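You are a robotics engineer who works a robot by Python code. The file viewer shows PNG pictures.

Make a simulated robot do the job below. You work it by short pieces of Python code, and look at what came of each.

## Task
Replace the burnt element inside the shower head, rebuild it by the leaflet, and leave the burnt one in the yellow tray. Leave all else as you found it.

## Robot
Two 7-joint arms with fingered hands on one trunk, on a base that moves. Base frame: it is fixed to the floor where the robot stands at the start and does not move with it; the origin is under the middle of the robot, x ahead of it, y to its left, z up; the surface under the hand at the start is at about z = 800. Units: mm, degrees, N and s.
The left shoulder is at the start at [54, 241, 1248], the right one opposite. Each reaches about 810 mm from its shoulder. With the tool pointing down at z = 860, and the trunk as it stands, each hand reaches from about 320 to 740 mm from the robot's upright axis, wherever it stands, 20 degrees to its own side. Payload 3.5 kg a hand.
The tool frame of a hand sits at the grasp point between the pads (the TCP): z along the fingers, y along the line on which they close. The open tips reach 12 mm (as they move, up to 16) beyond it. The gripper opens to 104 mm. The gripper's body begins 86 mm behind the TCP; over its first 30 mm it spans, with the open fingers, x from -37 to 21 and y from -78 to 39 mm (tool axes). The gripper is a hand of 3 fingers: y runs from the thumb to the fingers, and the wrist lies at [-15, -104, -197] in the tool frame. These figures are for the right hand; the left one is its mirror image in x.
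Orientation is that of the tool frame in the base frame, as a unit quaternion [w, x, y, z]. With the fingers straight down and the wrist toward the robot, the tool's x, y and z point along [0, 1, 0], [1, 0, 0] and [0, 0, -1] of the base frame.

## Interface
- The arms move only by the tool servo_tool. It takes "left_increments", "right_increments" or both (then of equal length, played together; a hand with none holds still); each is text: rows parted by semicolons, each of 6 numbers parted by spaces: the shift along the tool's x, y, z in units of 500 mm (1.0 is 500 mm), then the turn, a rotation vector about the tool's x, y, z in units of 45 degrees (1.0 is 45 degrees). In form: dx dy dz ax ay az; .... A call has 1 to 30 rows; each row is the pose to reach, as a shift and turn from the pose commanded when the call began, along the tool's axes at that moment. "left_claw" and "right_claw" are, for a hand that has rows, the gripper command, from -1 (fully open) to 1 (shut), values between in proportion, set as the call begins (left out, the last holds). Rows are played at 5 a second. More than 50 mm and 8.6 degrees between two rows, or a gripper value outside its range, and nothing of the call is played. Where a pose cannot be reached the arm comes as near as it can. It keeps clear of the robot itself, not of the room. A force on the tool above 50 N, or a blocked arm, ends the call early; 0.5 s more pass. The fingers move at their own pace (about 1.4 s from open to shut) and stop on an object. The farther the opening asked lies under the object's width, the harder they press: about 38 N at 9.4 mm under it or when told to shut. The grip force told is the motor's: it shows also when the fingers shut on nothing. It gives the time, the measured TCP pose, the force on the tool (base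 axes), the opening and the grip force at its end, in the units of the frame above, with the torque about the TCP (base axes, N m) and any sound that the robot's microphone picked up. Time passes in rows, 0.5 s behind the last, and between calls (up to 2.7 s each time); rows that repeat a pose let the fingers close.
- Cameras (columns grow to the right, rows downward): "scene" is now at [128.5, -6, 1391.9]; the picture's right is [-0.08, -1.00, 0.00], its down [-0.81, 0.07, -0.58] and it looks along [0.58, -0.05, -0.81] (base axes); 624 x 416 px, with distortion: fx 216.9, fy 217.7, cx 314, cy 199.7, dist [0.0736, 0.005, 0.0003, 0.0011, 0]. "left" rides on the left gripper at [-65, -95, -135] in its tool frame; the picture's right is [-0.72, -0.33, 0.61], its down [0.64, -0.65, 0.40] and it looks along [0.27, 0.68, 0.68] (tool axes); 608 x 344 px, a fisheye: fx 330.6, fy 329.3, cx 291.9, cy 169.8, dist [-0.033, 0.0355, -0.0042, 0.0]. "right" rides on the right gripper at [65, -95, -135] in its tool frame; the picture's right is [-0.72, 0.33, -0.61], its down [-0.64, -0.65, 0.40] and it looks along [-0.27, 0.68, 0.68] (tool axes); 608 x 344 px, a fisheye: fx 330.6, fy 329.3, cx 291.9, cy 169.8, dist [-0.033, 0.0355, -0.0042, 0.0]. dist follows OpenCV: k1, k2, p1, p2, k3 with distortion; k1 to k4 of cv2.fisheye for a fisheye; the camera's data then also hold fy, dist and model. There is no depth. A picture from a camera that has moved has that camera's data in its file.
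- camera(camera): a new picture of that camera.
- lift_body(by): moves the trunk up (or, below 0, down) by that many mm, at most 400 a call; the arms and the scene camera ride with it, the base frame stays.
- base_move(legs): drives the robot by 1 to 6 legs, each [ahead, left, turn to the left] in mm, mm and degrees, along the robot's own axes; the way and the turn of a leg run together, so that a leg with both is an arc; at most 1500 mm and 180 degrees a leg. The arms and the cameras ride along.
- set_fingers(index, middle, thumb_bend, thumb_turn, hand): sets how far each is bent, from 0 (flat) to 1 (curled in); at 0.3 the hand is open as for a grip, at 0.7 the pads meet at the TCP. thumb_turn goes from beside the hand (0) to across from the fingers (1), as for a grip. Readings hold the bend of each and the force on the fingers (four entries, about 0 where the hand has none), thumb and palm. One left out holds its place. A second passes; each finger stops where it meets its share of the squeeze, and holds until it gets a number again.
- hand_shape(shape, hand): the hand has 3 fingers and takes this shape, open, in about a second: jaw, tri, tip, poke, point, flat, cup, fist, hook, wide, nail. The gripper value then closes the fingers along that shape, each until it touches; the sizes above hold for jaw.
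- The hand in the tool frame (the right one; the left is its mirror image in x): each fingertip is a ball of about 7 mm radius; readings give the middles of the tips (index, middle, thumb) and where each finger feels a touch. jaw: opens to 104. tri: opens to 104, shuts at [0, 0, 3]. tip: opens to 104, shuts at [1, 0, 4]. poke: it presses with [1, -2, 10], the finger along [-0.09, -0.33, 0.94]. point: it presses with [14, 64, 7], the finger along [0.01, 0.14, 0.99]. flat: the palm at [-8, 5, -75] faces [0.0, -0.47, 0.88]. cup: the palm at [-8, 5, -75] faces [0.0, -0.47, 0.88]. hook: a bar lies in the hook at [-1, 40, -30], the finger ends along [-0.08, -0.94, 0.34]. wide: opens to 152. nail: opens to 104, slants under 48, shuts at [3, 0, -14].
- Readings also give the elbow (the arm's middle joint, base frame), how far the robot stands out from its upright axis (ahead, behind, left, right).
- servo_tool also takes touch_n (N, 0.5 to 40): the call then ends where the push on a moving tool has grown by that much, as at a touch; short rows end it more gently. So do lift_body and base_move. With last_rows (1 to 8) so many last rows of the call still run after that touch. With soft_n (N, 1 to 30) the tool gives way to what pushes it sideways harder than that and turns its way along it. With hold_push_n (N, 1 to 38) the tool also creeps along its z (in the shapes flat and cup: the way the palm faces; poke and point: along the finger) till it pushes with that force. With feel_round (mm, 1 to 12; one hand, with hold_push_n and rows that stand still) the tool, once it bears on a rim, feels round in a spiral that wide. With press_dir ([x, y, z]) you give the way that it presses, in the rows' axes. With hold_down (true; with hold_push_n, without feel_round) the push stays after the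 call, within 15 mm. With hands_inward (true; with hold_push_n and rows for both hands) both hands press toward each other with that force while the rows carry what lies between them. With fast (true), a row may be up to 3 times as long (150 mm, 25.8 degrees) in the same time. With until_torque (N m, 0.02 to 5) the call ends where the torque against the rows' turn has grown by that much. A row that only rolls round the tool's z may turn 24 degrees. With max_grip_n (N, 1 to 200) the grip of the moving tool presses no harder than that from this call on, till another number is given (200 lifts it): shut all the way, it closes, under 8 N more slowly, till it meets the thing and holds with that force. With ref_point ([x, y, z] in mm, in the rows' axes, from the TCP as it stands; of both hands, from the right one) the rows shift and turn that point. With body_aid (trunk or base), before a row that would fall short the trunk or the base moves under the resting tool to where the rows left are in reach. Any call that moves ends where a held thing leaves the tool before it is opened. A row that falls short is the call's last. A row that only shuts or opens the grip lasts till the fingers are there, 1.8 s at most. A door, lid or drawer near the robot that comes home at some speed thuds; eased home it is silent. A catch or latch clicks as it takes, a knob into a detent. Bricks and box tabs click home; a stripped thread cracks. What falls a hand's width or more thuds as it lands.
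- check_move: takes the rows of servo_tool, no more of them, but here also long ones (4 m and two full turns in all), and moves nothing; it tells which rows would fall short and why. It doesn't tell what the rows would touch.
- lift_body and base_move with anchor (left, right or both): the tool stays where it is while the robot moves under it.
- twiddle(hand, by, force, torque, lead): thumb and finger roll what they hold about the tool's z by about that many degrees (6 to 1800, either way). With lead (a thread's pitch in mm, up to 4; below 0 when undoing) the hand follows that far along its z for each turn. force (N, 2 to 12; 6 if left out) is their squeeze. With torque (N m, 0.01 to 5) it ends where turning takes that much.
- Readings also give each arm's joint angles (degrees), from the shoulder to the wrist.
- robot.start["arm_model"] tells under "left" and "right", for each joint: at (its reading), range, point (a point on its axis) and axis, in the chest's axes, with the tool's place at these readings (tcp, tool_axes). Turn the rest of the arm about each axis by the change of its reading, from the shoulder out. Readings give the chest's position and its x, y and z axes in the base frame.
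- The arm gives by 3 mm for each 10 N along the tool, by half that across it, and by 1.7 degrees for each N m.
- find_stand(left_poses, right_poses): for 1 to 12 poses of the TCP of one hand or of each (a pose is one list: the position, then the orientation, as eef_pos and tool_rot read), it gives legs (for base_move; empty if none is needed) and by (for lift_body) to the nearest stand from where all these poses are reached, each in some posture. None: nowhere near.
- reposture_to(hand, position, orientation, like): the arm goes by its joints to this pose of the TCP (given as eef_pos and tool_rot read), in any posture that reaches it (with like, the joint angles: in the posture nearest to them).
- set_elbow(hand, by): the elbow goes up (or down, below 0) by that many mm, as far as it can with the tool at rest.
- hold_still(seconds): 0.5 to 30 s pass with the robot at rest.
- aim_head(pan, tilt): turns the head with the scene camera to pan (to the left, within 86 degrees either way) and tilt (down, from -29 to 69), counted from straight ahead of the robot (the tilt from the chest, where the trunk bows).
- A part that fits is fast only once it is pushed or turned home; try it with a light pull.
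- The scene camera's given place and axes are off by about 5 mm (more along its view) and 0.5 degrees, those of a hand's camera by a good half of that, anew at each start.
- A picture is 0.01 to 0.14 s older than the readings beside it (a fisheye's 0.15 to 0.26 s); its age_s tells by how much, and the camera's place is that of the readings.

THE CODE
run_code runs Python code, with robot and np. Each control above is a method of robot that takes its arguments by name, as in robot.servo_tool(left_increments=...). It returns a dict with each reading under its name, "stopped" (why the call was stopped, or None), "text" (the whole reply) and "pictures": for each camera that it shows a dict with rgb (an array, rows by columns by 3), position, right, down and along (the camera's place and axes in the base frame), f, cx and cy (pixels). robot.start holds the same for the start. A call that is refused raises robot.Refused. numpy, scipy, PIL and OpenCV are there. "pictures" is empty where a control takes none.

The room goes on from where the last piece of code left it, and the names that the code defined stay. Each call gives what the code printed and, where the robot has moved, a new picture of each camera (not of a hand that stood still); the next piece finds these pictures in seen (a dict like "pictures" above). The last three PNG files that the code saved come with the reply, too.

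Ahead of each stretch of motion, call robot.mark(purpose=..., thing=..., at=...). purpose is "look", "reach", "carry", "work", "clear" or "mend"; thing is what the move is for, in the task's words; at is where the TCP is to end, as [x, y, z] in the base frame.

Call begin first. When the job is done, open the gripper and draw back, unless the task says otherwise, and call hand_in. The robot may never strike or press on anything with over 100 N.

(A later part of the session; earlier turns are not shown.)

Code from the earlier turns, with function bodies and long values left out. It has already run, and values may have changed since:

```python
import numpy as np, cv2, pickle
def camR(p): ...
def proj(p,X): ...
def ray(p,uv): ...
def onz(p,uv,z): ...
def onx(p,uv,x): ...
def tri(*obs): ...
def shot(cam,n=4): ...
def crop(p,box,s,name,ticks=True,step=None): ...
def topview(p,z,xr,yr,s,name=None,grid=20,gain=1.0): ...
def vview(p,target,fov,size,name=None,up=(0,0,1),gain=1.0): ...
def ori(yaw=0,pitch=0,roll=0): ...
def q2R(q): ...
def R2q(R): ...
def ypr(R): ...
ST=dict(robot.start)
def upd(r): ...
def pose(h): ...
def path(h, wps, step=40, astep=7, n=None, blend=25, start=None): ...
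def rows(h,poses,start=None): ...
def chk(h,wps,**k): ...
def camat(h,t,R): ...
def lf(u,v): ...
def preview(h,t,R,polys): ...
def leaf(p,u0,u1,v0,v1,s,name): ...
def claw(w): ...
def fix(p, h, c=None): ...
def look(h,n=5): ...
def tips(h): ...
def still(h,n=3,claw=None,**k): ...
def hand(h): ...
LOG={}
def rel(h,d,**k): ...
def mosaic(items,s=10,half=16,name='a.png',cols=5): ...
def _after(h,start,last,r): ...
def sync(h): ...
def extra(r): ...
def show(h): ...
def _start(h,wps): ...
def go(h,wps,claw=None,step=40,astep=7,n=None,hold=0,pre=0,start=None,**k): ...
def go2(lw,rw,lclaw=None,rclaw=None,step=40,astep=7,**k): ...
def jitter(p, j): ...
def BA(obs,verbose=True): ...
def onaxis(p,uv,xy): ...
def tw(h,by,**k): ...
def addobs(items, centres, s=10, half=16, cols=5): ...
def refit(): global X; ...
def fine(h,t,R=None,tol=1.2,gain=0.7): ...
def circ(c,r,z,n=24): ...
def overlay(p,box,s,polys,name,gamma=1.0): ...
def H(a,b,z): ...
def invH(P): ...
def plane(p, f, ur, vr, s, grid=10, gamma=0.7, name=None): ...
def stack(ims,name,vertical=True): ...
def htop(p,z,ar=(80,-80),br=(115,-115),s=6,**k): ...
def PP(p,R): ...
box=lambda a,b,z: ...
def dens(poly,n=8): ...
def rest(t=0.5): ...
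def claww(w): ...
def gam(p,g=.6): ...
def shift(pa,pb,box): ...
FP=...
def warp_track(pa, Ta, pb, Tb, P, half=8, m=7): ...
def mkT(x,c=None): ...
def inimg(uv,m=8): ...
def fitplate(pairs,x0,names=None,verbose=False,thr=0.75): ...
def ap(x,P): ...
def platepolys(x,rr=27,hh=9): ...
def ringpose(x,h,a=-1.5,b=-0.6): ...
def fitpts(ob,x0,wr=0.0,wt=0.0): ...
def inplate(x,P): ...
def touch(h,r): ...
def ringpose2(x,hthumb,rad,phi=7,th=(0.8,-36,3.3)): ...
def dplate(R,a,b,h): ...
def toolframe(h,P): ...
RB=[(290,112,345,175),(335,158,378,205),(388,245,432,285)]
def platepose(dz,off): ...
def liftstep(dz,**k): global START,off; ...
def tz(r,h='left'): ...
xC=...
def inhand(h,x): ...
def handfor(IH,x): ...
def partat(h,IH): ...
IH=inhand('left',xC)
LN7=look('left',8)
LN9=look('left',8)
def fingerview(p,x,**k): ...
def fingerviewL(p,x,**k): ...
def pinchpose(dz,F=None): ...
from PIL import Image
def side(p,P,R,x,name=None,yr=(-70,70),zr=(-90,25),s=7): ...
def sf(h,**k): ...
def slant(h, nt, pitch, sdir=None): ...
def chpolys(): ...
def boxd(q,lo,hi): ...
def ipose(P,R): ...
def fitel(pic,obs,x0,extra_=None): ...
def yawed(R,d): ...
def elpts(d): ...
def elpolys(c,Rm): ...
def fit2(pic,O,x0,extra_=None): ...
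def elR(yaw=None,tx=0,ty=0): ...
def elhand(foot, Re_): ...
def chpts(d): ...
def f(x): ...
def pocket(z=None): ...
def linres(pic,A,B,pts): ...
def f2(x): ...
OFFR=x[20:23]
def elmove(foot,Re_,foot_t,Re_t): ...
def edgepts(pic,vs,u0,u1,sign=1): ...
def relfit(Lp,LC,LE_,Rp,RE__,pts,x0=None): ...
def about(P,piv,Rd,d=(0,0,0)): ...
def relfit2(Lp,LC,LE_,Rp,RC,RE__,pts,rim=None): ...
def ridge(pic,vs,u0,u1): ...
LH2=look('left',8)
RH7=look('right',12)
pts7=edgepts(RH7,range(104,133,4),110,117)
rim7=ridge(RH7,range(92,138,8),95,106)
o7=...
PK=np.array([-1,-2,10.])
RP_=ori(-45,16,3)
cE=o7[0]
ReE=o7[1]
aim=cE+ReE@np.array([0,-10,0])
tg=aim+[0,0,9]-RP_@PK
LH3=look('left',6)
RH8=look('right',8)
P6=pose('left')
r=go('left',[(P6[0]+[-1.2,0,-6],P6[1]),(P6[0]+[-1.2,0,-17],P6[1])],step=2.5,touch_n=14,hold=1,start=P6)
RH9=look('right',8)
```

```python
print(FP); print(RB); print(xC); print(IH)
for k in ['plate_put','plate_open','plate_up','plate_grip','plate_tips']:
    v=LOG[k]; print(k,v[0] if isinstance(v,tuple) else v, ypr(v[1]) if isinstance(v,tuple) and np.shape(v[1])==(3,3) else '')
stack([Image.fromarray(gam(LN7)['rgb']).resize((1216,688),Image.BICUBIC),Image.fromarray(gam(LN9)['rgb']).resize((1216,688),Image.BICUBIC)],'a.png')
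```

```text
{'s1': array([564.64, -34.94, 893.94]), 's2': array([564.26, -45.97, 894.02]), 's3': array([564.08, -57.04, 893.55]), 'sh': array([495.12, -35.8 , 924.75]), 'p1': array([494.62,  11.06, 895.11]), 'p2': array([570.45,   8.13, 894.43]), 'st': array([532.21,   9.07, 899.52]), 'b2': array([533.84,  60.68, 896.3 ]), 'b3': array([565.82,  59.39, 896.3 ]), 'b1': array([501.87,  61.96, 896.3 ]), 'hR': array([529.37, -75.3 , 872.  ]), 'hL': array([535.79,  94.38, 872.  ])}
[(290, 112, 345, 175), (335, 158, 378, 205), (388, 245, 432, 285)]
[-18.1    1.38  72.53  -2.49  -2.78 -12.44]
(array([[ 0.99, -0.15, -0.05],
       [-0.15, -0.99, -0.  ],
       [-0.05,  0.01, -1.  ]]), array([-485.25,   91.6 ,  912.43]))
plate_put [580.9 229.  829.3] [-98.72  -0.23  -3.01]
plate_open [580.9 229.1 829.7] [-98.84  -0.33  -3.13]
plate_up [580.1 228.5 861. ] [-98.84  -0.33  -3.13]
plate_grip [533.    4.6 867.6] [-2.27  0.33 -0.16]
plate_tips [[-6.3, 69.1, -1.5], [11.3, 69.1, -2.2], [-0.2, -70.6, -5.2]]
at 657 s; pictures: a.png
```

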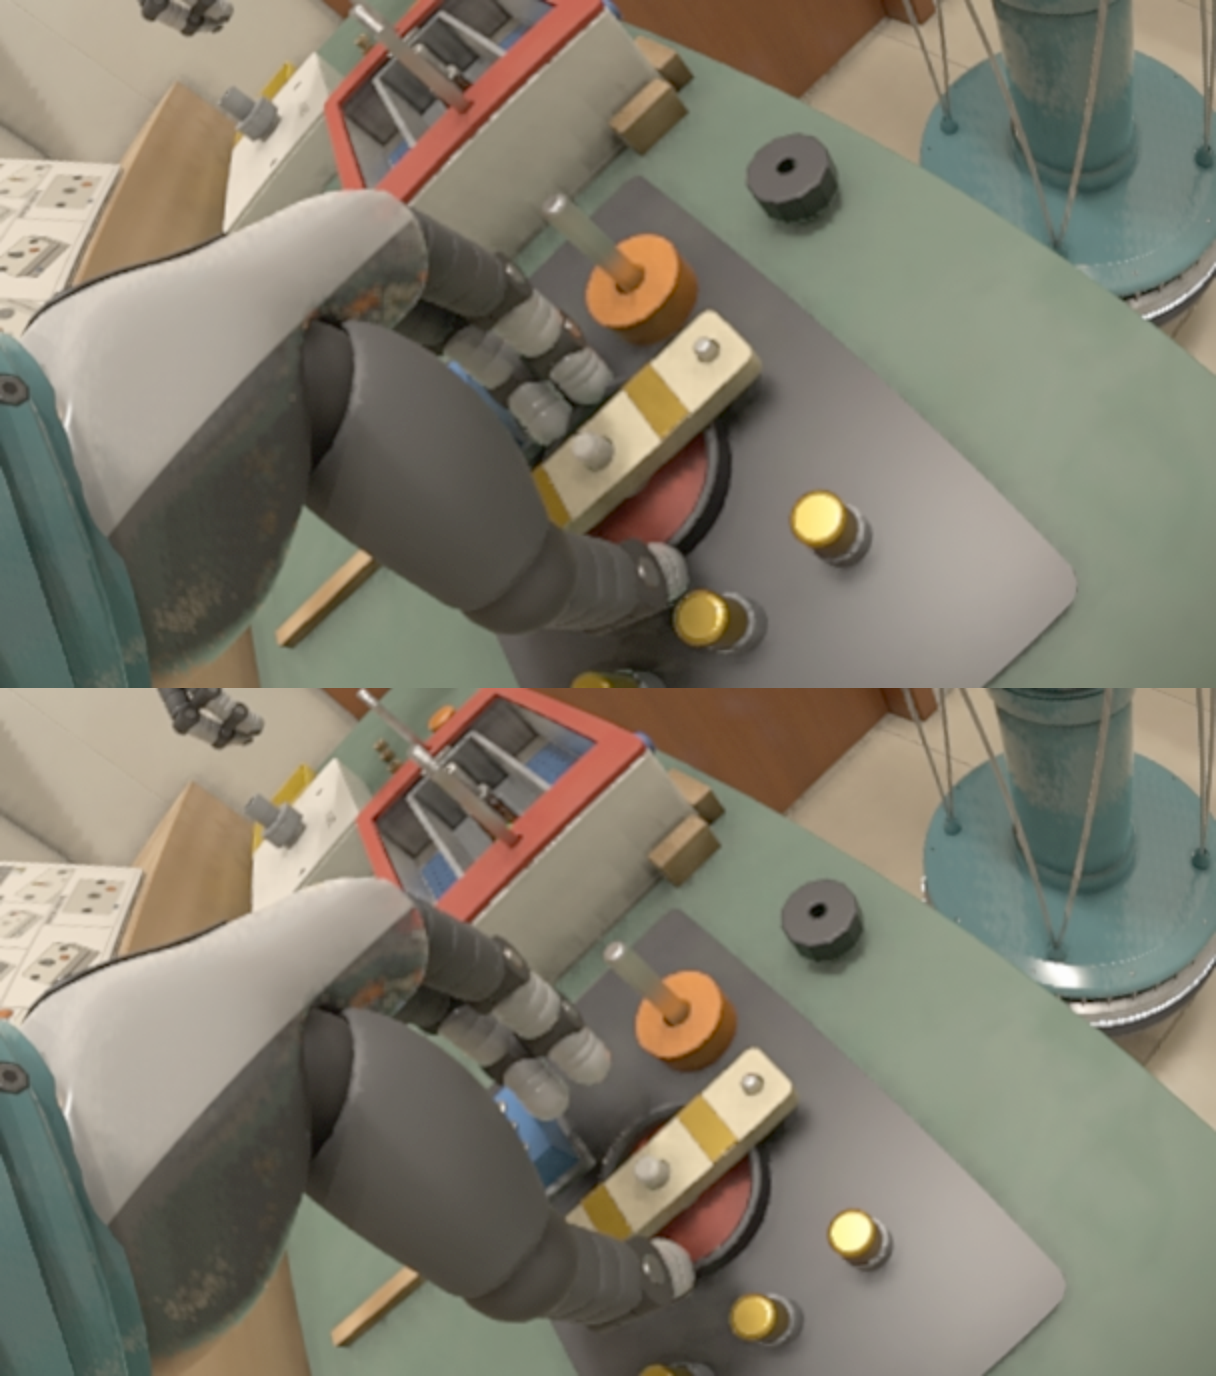

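```python
PC=H(-0.5,0.6,872)
P7=pose('left'); RPl=ori(-98.8,0,0)
w=[(P7[0]+[0,0,30],P7[1]),(np.array([552,30,945.]),ori(-55,10,0)),(np.array([575,130,955.]),ori(-78,3,0)),(np.array([580,215,915.]),RPl),(np.array([579.5,228,890.]),RPl)]
chk('left',w,step=40)
robot.mark(purpose='reach',thing='divider plate',at=[579.5,228,890])
r=go('left',w,step=32)
r=upd(robot.hand_shape(shape='jaw',hand='left')); show('left'); hand('left')
rest(0.5); show('left'); hand('left')
LI0=look('left',8); RI0=look('right',10); SI0=shot('scene',10)
Image.fromarray(gam(LI0)['rgb']).resize((1216,688),Image.BICUBIC).save('a.png')
crop(gam(RI0,.7),(85,10,185,165),7,'b.png')
uv=proj(SI0,H(0,0,855)); crop(gam(SI0),(int(uv[0])-60,int(uv[1])-45,int(uv[0])+60,int(uv[1])+45),9,'c.png')
```

```text
left every row is in reach
left fingertips at the last pose, as now bent (base frame): [[576.0, 228.0, 881.0], [588.0, 230.0, 931.0], [573.0, 232.0, 925.0]]
left p [578.8 227.2 888.1] ypr [-99.06   0.02  -0.23] F [-1.0, 0.2, -1.2] T [-0.01, 0.0, -0.01] w 0.1 g 0.1 | t 659.7
left p [578.8 227.  888.5] ypr [-98.95  -0.1   -0.24] F [0.0, 1.6, -0.1] T [0.01, 0.02, -0.01] w 94.7 g 0.1 | t 660.6
   tips [[-4.8, 53.3, 4.2], [10.7, 56.0, 3.7], [0.4, -56.0, 3.1]] ff [0.1, 0.0, 0.0, 0.0, 0.0, 0.0]
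left p [578.9 227.  888.5] ypr [-98.95  -0.1   -0.24] F [-0.2, 0.5, 0.2] T [0.02, -0.01, 0.02] w 103.7 g 0.0 | t 661.3
   tips [[-6.0, 57.9, 2.7], [10.8, 58.9, 3.8], [-0.1, -59.9, 2.1]] ff [0.1, 0.0, 0.0, 0.1, 0.0, 0.0]
at 661 s; pictures: scene, left, a.png, b.png, c.png
```

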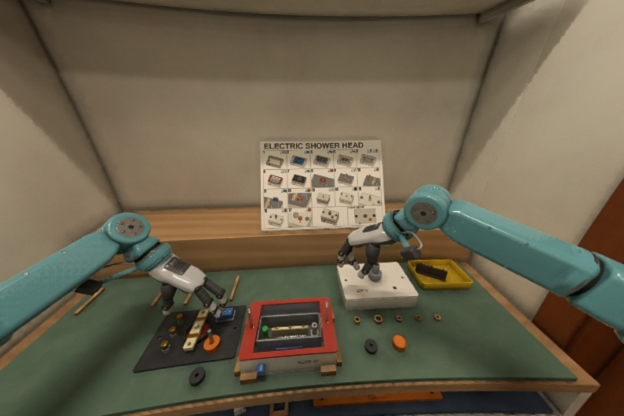

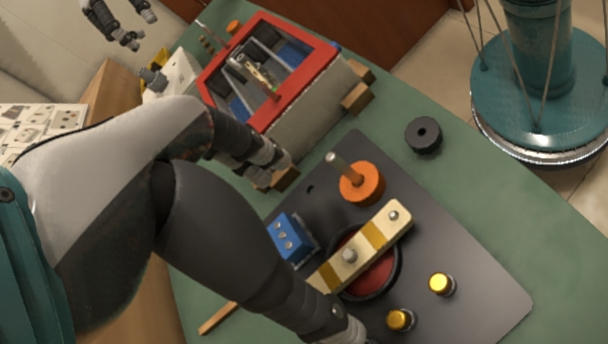

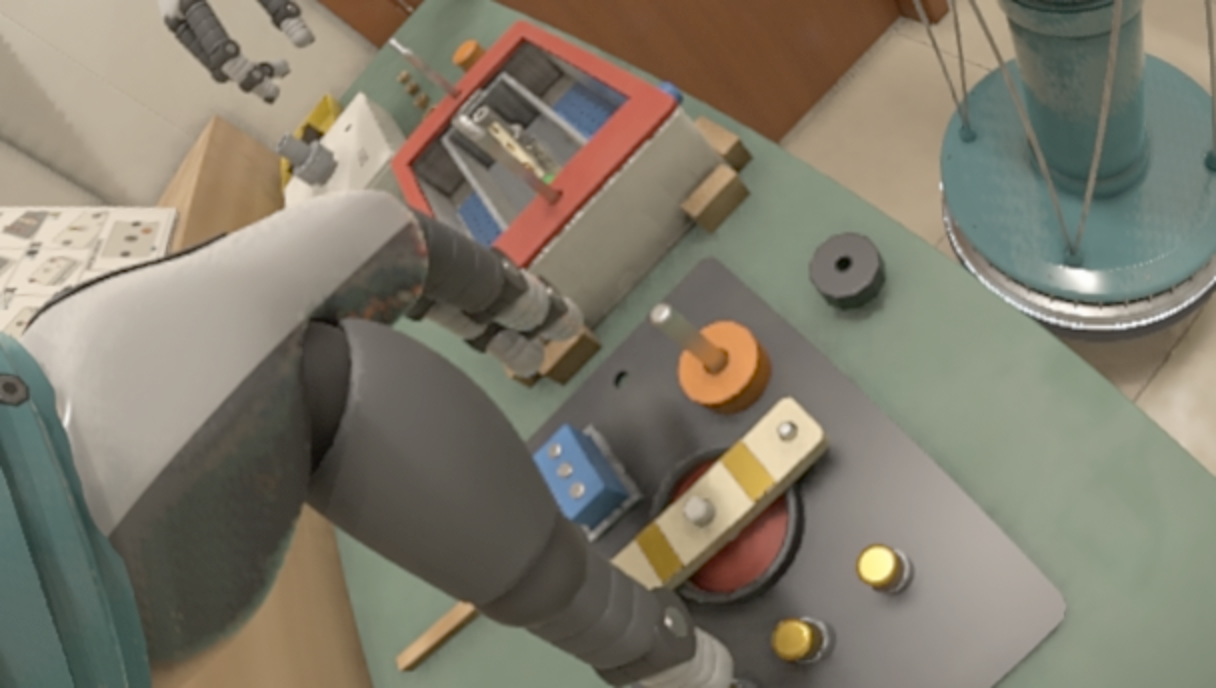

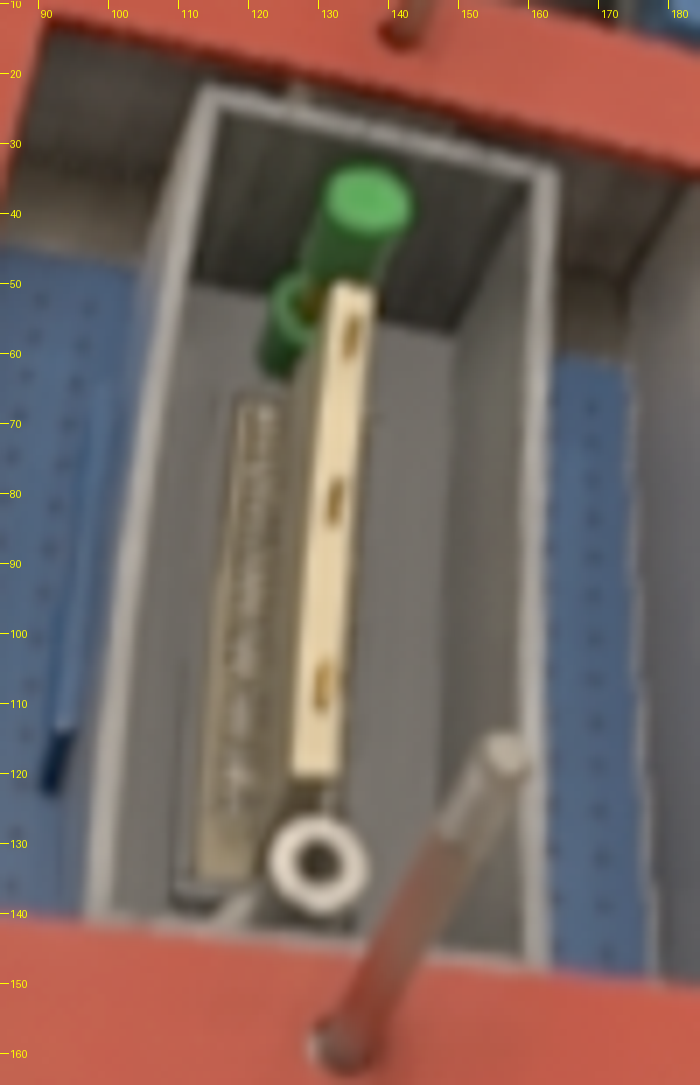

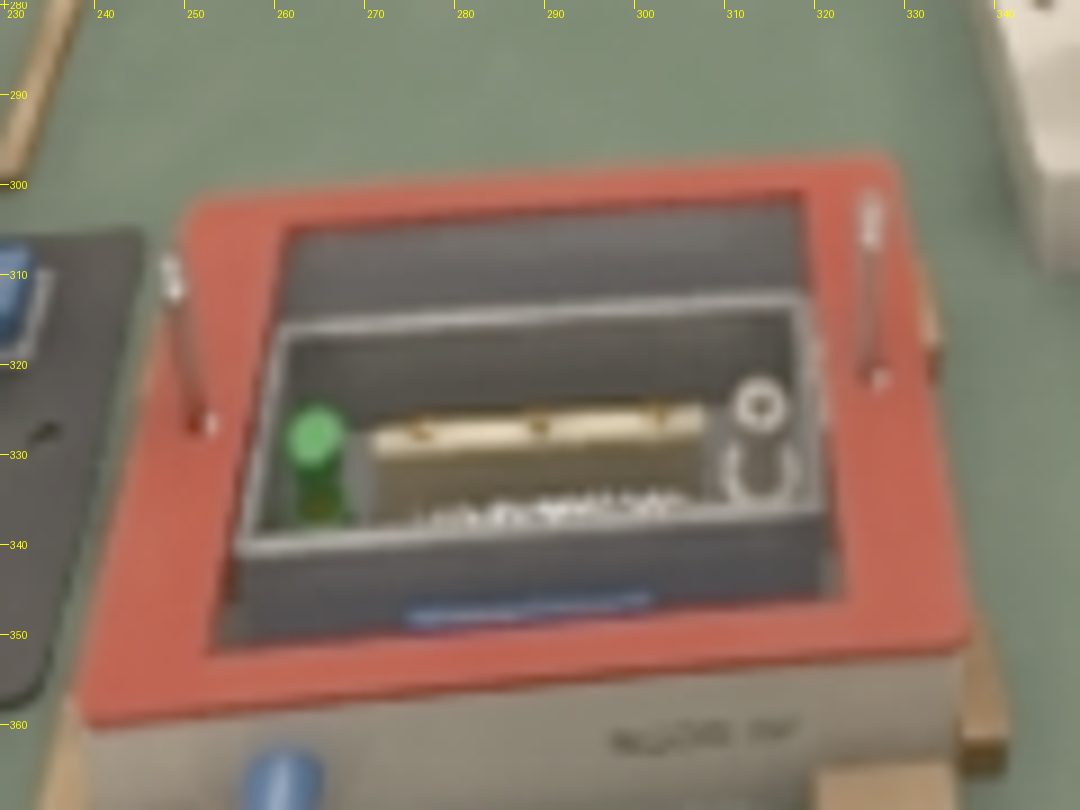

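```python
def h2(u,v): return (u/2-.25,v/2-.25)
ob=[(LI0,n,h2(*uv)) for n,uv in dict(sh=(661,315),p1=(787,430),st=(698,511),s1=(577,491),s2=(565,471),s3=(556,452),b1=(876,567),b2=(792,640),hR=(621,379)).items()]
xM=fitpts(ob,[44,219,-56,0,0,0],wr=0.5)
mosaic([(n,LI0,proj(LI0,ap(xM,FP[n]))) for n in ['sh','p1','st','s1','s2','s3','b1','b2','hR']],s=8,half=16,name='a.png')
overlay(LI0,(240,110,550,344),3.6,platepolys(xM),'b.png',.6)
# where the hand was in the plate's frame at the release
pp,Rp=LOG['plate_open'][:2]
print(inplate(xM,pp),[inplate(xM,pp+Rp@np.array(q)) for q in [(-6,33,4),(11,33,4),(0,-34,3)]])
print(ringpose2(xM,9.5,34))
```

```text
shift [45.65, 222.61, -55.59] rot [-0.6, 0.39, 0.47] res [0.6, 2.2, 1.4, 0.2, 0.4, 0.9, 1.0, 0.4, 0.8]
[ 2.18 -2.5  13.28] [array([ -7.98, -34.43,   9.01]), array([  8.87, -36.49,   8.17]), array([ 6.19, 31.31, 10.87])]
(array([576.02, 230.22, 829.69]), array([[ 0.99, -0.15, -0.01],
       [-0.15, -0.99, -0.02],
       [-0.01,  0.02, -1.  ]]))
at 661 s; pictures: a.png, b.png
```

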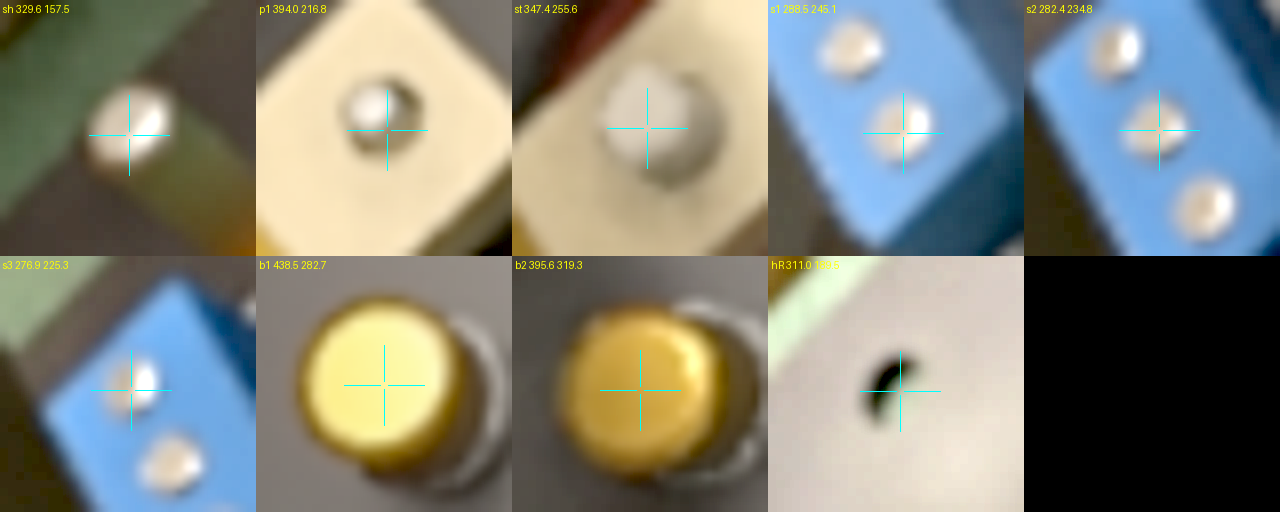

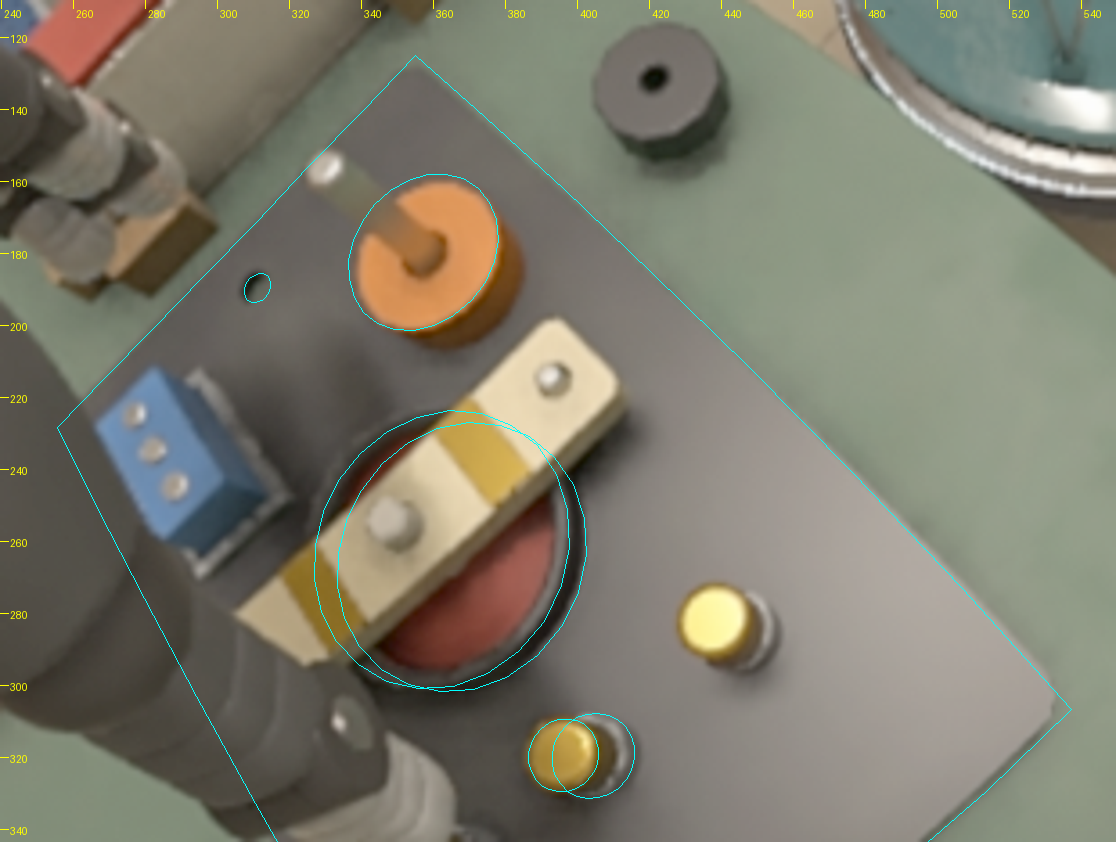

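```python
xM[3:5]=0; xM=fitpts(ob,xM,wr=3)
tp,Rp=ringpose2(xM,9.5,35,phi=8); tp=tp+[1.2,0,0]; print(tp,ypr(Rp))
robot.mark(purpose='reach',thing='divider plate',at=list(np.round(tp,1)))
r=go('left',[(tp+[0,0,45],Rp),(tp+[0,0,22],Rp)],claw=claw(56),step=8,hold=3,max_grip_n=20)
hand('left'); print([inplate(xM,q) for q in tips('left')])
LI1=look('left',8)
x1=fitplate([(LI0,LI1,[])],xM) if False else None
overlay(LI1,(240,100,500,344),4,platepolys(xM)+[[q] for q in tips('left')],'b.png',.6)
```

```text
shift [45.7, 223.01, -55.06] rot [-0.09, 0.05, 0.5] res [0.3, 2.2, 1.5, 0.1, 0.4, 0.8, 1.0, 0.5, 1.3]
[577.33 231.5  830.19] [-99.8    0.8   -0.04]
left p [577.2 232.9 852.4] ypr [-99.4    0.47  -0.08] F [0.7, 0.0, -0.4] T [-0.02, 0.01, 0.0] w 56.8 g 0.1 | t 663.1
   tips [[-5.2, 35.0, 3.6], [11.6, 34.8, 4.3], [-1.2, -36.1, 3.2]] ff [0.1, 0.0, 0.0, 0.0, 0.0, 0.1]
[array([-11.41, -33.17,  32.08]), array([  5.27, -35.2 ,  31.37]), array([ 1.96, 36.78, 32.02])]
at 663 s; pictures: scene, left, b.png
```

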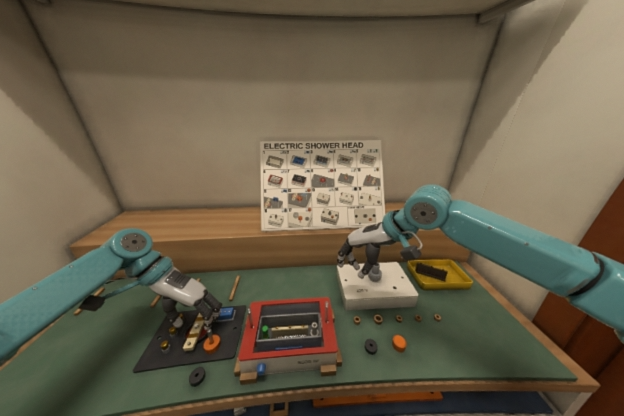

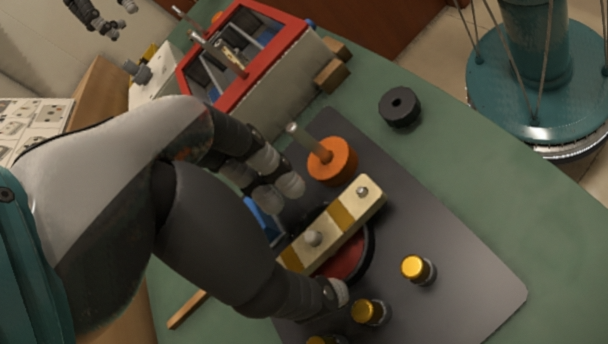

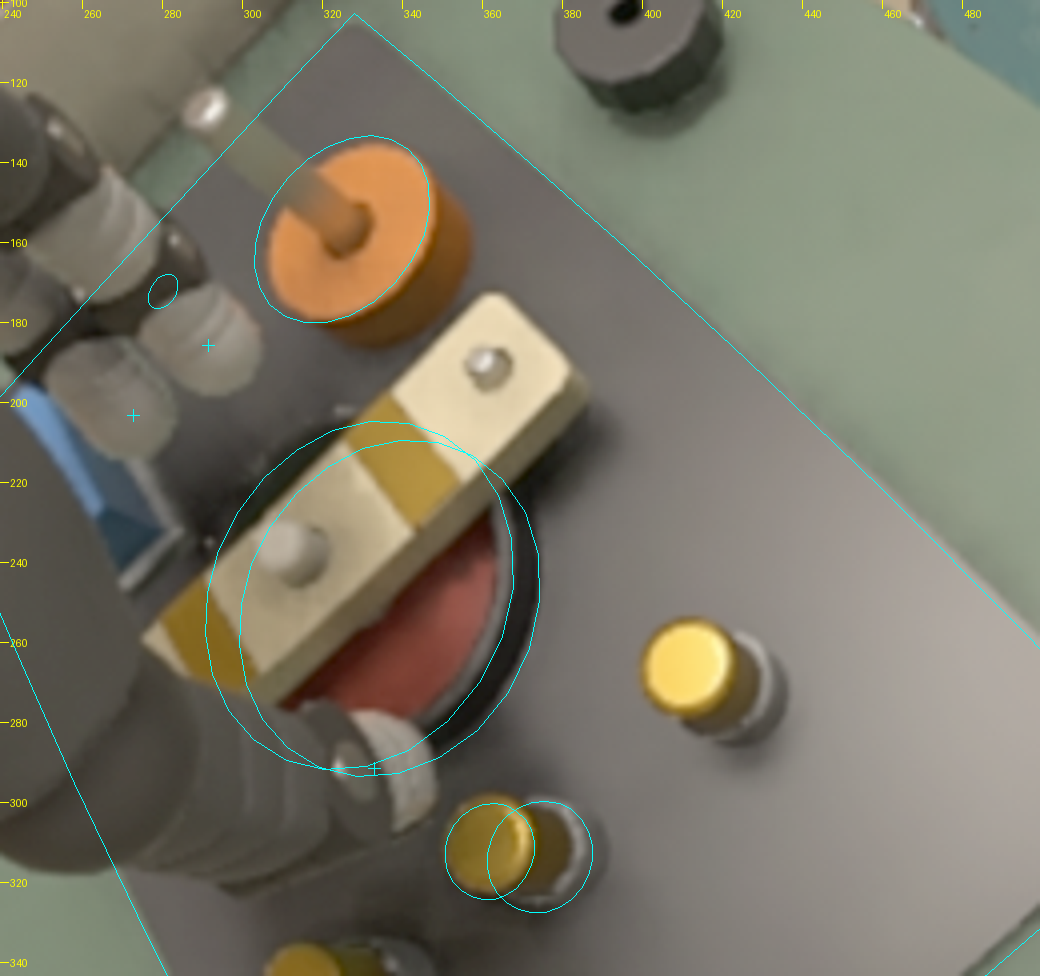

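```python
P8=pose('left'); d=dplate(np.eye(3),2.6,-1.8,0)
robot.mark(purpose='reach',thing='divider plate',at=list(np.round(P8[0]+d+[0,0,-23],1)))
r=go('left',[(P8[0]+d+[0,0,-7],Rp),(P8[0]+d+[0,0,-27],Rp)],step=4,touch_n=4,start=P8)
hand('left'); touch('left',r); print([inplate(xM,q) for q in tips('left')])
rest(0.5); show('left'); hand('left')
LI2=look('left',8)
overlay(LI2,(240,80,500,344),4,platepolys(xM)+[[q] for q in tips('left')],'b.png',.6)
```

```text
left p [581.1 230.3 828.9] ypr [-99.87   0.93  -0.15] F [0.3, 0.3, 0.0] T [-0.01, -0.01, 0.0] w 55.1 g 0.0 | t 665.5
   >> stopped in row 8 (left hand): the force on the tool changed by as much as was asked; the commanded pose now lies on the row's line, as far along as the tool got
   tips [[-5.2, 35.0, 3.6], [11.6, 34.8, 4.3], [-0.2, -36.2, 3.5]] ff [0.1, 0.1, 0.0, 0.1, 0.0, 0.0]
    []
[array([ -7.69, -35.55,   8.88]), array([  8.97, -37.72,   8.14]), array([ 7.25, 34.24,  7.93])]
left p [581.  230.3 828.9] ypr [-99.87   1.05  -0.14] F [0.1, -0.5, -1.1] T [0.01, 0.0, 0.0] w 55.1 g 0.0 | t 666.0
   tips [[-5.2, 35.0, 3.6], [11.6, 34.8, 4.3], [-0.2, -36.4, 2.8]] ff [0.1, 0.0, 0.0, 0.1, 0.0, 0.1]
at 666 s; pictures: scene, left, b.png
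```

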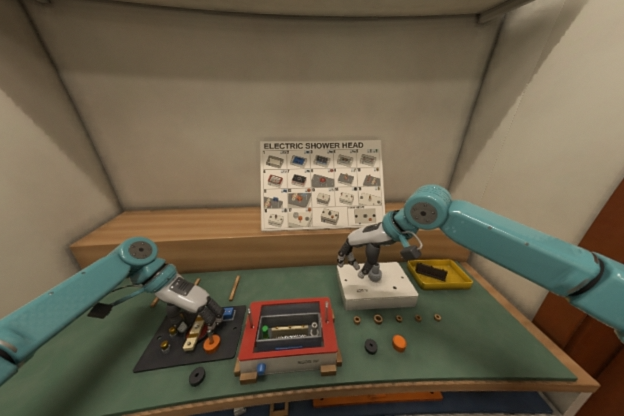

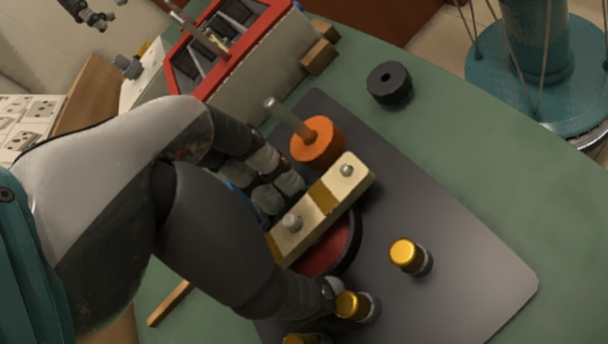

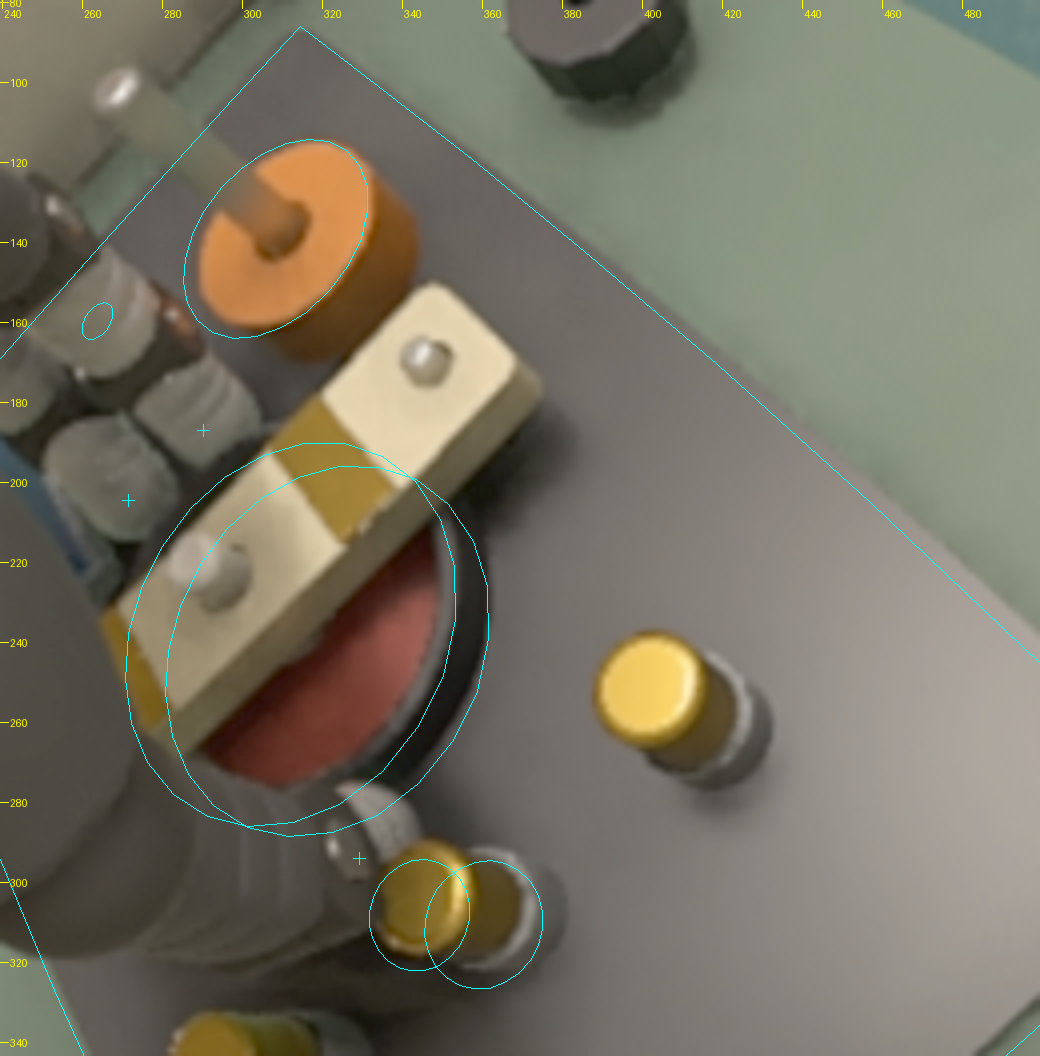

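```python
robot.mark(purpose='reach',thing='divider plate',at=list(np.round(pose('left')[0],1)))
r=still('left',3,hold_push_n=3.5)
hand('left'); touch('left',r)
r=still('left',6,claw=1.0,max_grip_n=20,hold_push_n=3.5); sync('left')
hand('left'); touch('left',r); print([inplate(xM,q) for q in tips('left')])
LI3=look('left',8)
overlay(LI3,(240,80,500,344),4,platepolys(xM)+[[q] for q in tips('left')],'b.png',.6)
```

```text
left p [581.4 230.  828.6] ypr [-99.98   0.71  -0.17] F [-0.5, -0.7, 4.6] T [0.13, -0.02, 0.01] w 55.7 g 0.0 | t 667.0
   tips [[-5.2, 35.0, 3.6], [11.6, 34.8, 4.3], [0.7, -35.6, 3.1]] ff [0.0, 0.0, 0.0, 0.0, 4.5, 0.0]
    ['left_touch: [-, -, [-3.6, -39.8, 12.7]]']
left p [581.5 230.1 828.4] ypr [-99.98   0.7   -0.05] F [2.1, -1.1, 2.3] T [0.21, -0.03, 0.05] w 45.8 g 19.9 | t 668.7
   tips [[-7.6, 31.7, 3.4], [10.9, 29.0, 4.1], [-0.3, -30.5, 3.2]] ff [11.5, 7.3, 0.0, 0.1, 22.0, 0.0]
    ['left_touch: [[-5.6, 27.2, 3.3], [8.9, 25.1, 3.9], [-0.7, -27.4, 4.1]]']
[array([ -9.25, -32.1 ,   8.39]), array([  9.45, -32.06,   7.65]), array([ 6.83, 28.43,  7.94])]
at 669 s; pictures: scene, left, b.png
```

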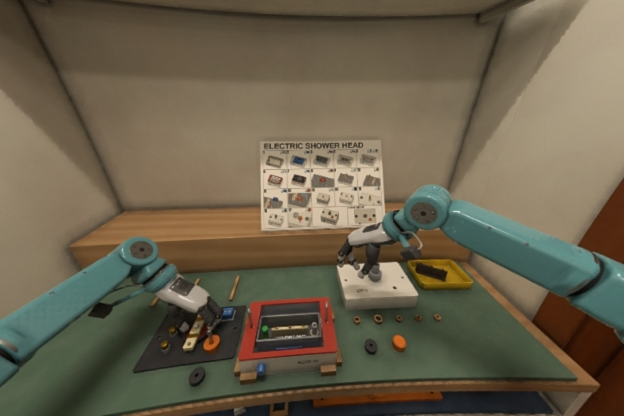

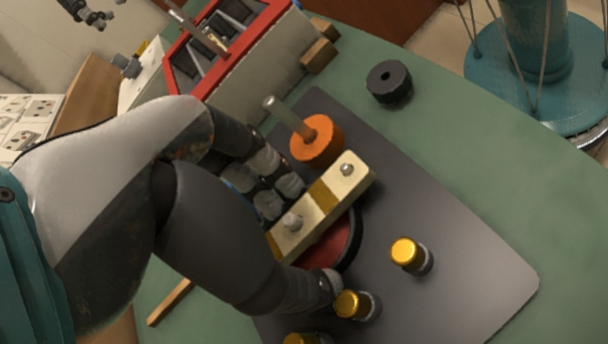

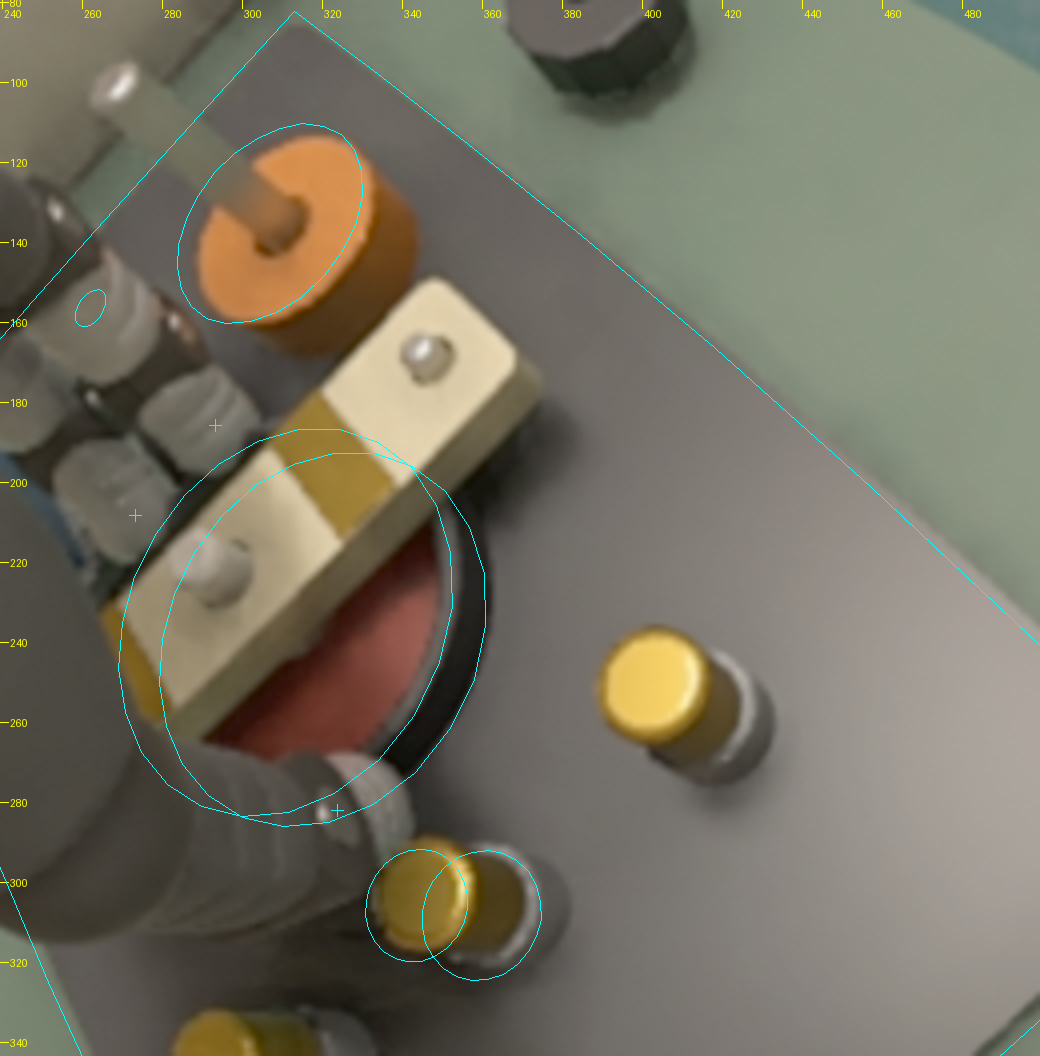

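```python
xG=fitplate([(LI3,LI3,[])],xM) if False else xM.copy()
obG=[(LI3,n,uv) for n,uv in dict(sh=(268.7,100.5),p1=(345.3,168.3),st=(290.5,220.5),b1=(402,250),b2=(344.5,303)).items()]
xG=fitpts(obG,xM,wr=2)
IH=inhand('left',xG); P9=pose('left')
def ph(dx,dy,dz,rz=0): return handfor(IH,np.array([dx,dy,dz,0,0,rz]))
w=[ph(xG[0],xG[1]+1,xG[2]+20,xG[5]),ph(42,222,35,.3),ph(36,200,68,.2),ph(15,90,70),ph(0,0,67)]
chk('left',w+[ph(0,0,0)],step=40)
robot.mark(purpose='carry',thing='divider plate',at=list(np.round(w[-1][0],1)))
r=go('left',w[:1],step=7,start=P9)
hand('left'); touch('left',r)
LI4=look('left',3); print([shift(LI3,LI4,b_) for b_ in [(290,112,345,160),(335,150,378,195),(385,232,432,280)]])
```

```text
shift [44.54, 221.57, -57.16] rot [0.09, 0.13, 0.29] res [0.8, 1.7, 2.2, 0.5, 1.0]
left every row is in reach
left fingertips at the last pose, as now bent (base frame): [[523.0, -21.0, 883.0], [541.0, -21.0, 883.0], [541.0, 40.0, 883.0]]
left p [579.7 232.9 848.8] ypr [-99.87   1.05  -0.14] F [-0.4, 0.6, -2.7] T [-0.02, -0.01, 0.01] w 45.4 g 19.8 | t 669.9
   tips [[-7.6, 31.7, 3.4], [10.9, 29.0, 4.1], [-0.3, -30.5, 3.2]] ff [11.1, 7.0, 0.1, 0.0, 18.2, 0.0]
    ['left_touch: [[-6.2, 28.1, 3.5], [9.2, 25.0, 4.3], [-1.3, -26.4, 2.8]]']
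[[2.43, 0.33, 0.98], [2.47, 0.92, 0.99], [1.93, 1.69, 0.99]]
at 670 s; pictures: scene, left
```

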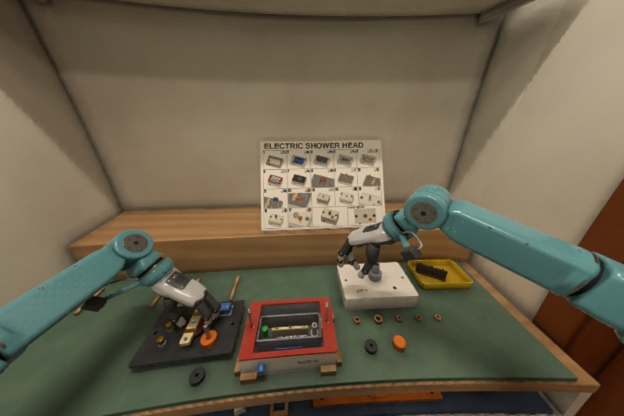

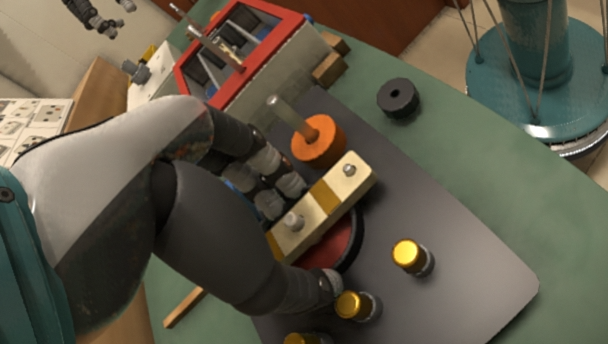

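```python
w=[ph(42,222,35,.3),ph(36,200,70,.2),ph(15,90,72),ph(0,0,69)]
robot.mark(purpose='carry',thing='divider plate',at=list(np.round(w[-1][0],1)))
r=go('left',w,step=24,hold=2)
hand('left'); touch('left',r)
LI5=look('left',6); RI1=look('right',8); SI1=shot('scene',8)
print([shift(LI3,LI5,b_) for b_ in [(290,112,345,160),(335,150,378,195),(385,232,432,280)]])
xx=partat('left',IH); print(xx)
overlay(LI5,(240,60,560,344),3.3,platepolys(xx),'a.png',.6)
overlay(RI1,(60,0,300,200),5,platepolys(xx)+[[[529.5,-76,927.5],[529.5,-76,867.5]]],'b.png',.6)
```

```text
left p [534.8   8.8 954.8] ypr [-100.44    1.04   -0.02] F [0.5, 0.7, -2.8] T [0.01, -0.02, -0.01] w 45.0 g 20.4 | t 673.5
   tips [[-4.8, 31.3, 4.1], [10.9, 29.0, 4.1], [-1.1, -31.4, 2.9]] ff [11.6, 7.0, 0.1, 0.0, 18.3, 0.1]
    ['left_touch: [[-5.6, 28.6, 3.8], [10.4, 25.5, 3.7], [-1.5, -26.9, 2.6]]']
[[-1.2, 0.89, 0.95], [0.75, -0.95, 0.99], [3.6, -3.5, 0.97]]
[-2.15  0.23 69.23 -0.25  0.16 -0.17]
at 673 s; pictures: scene, left, a.png, b.png
```

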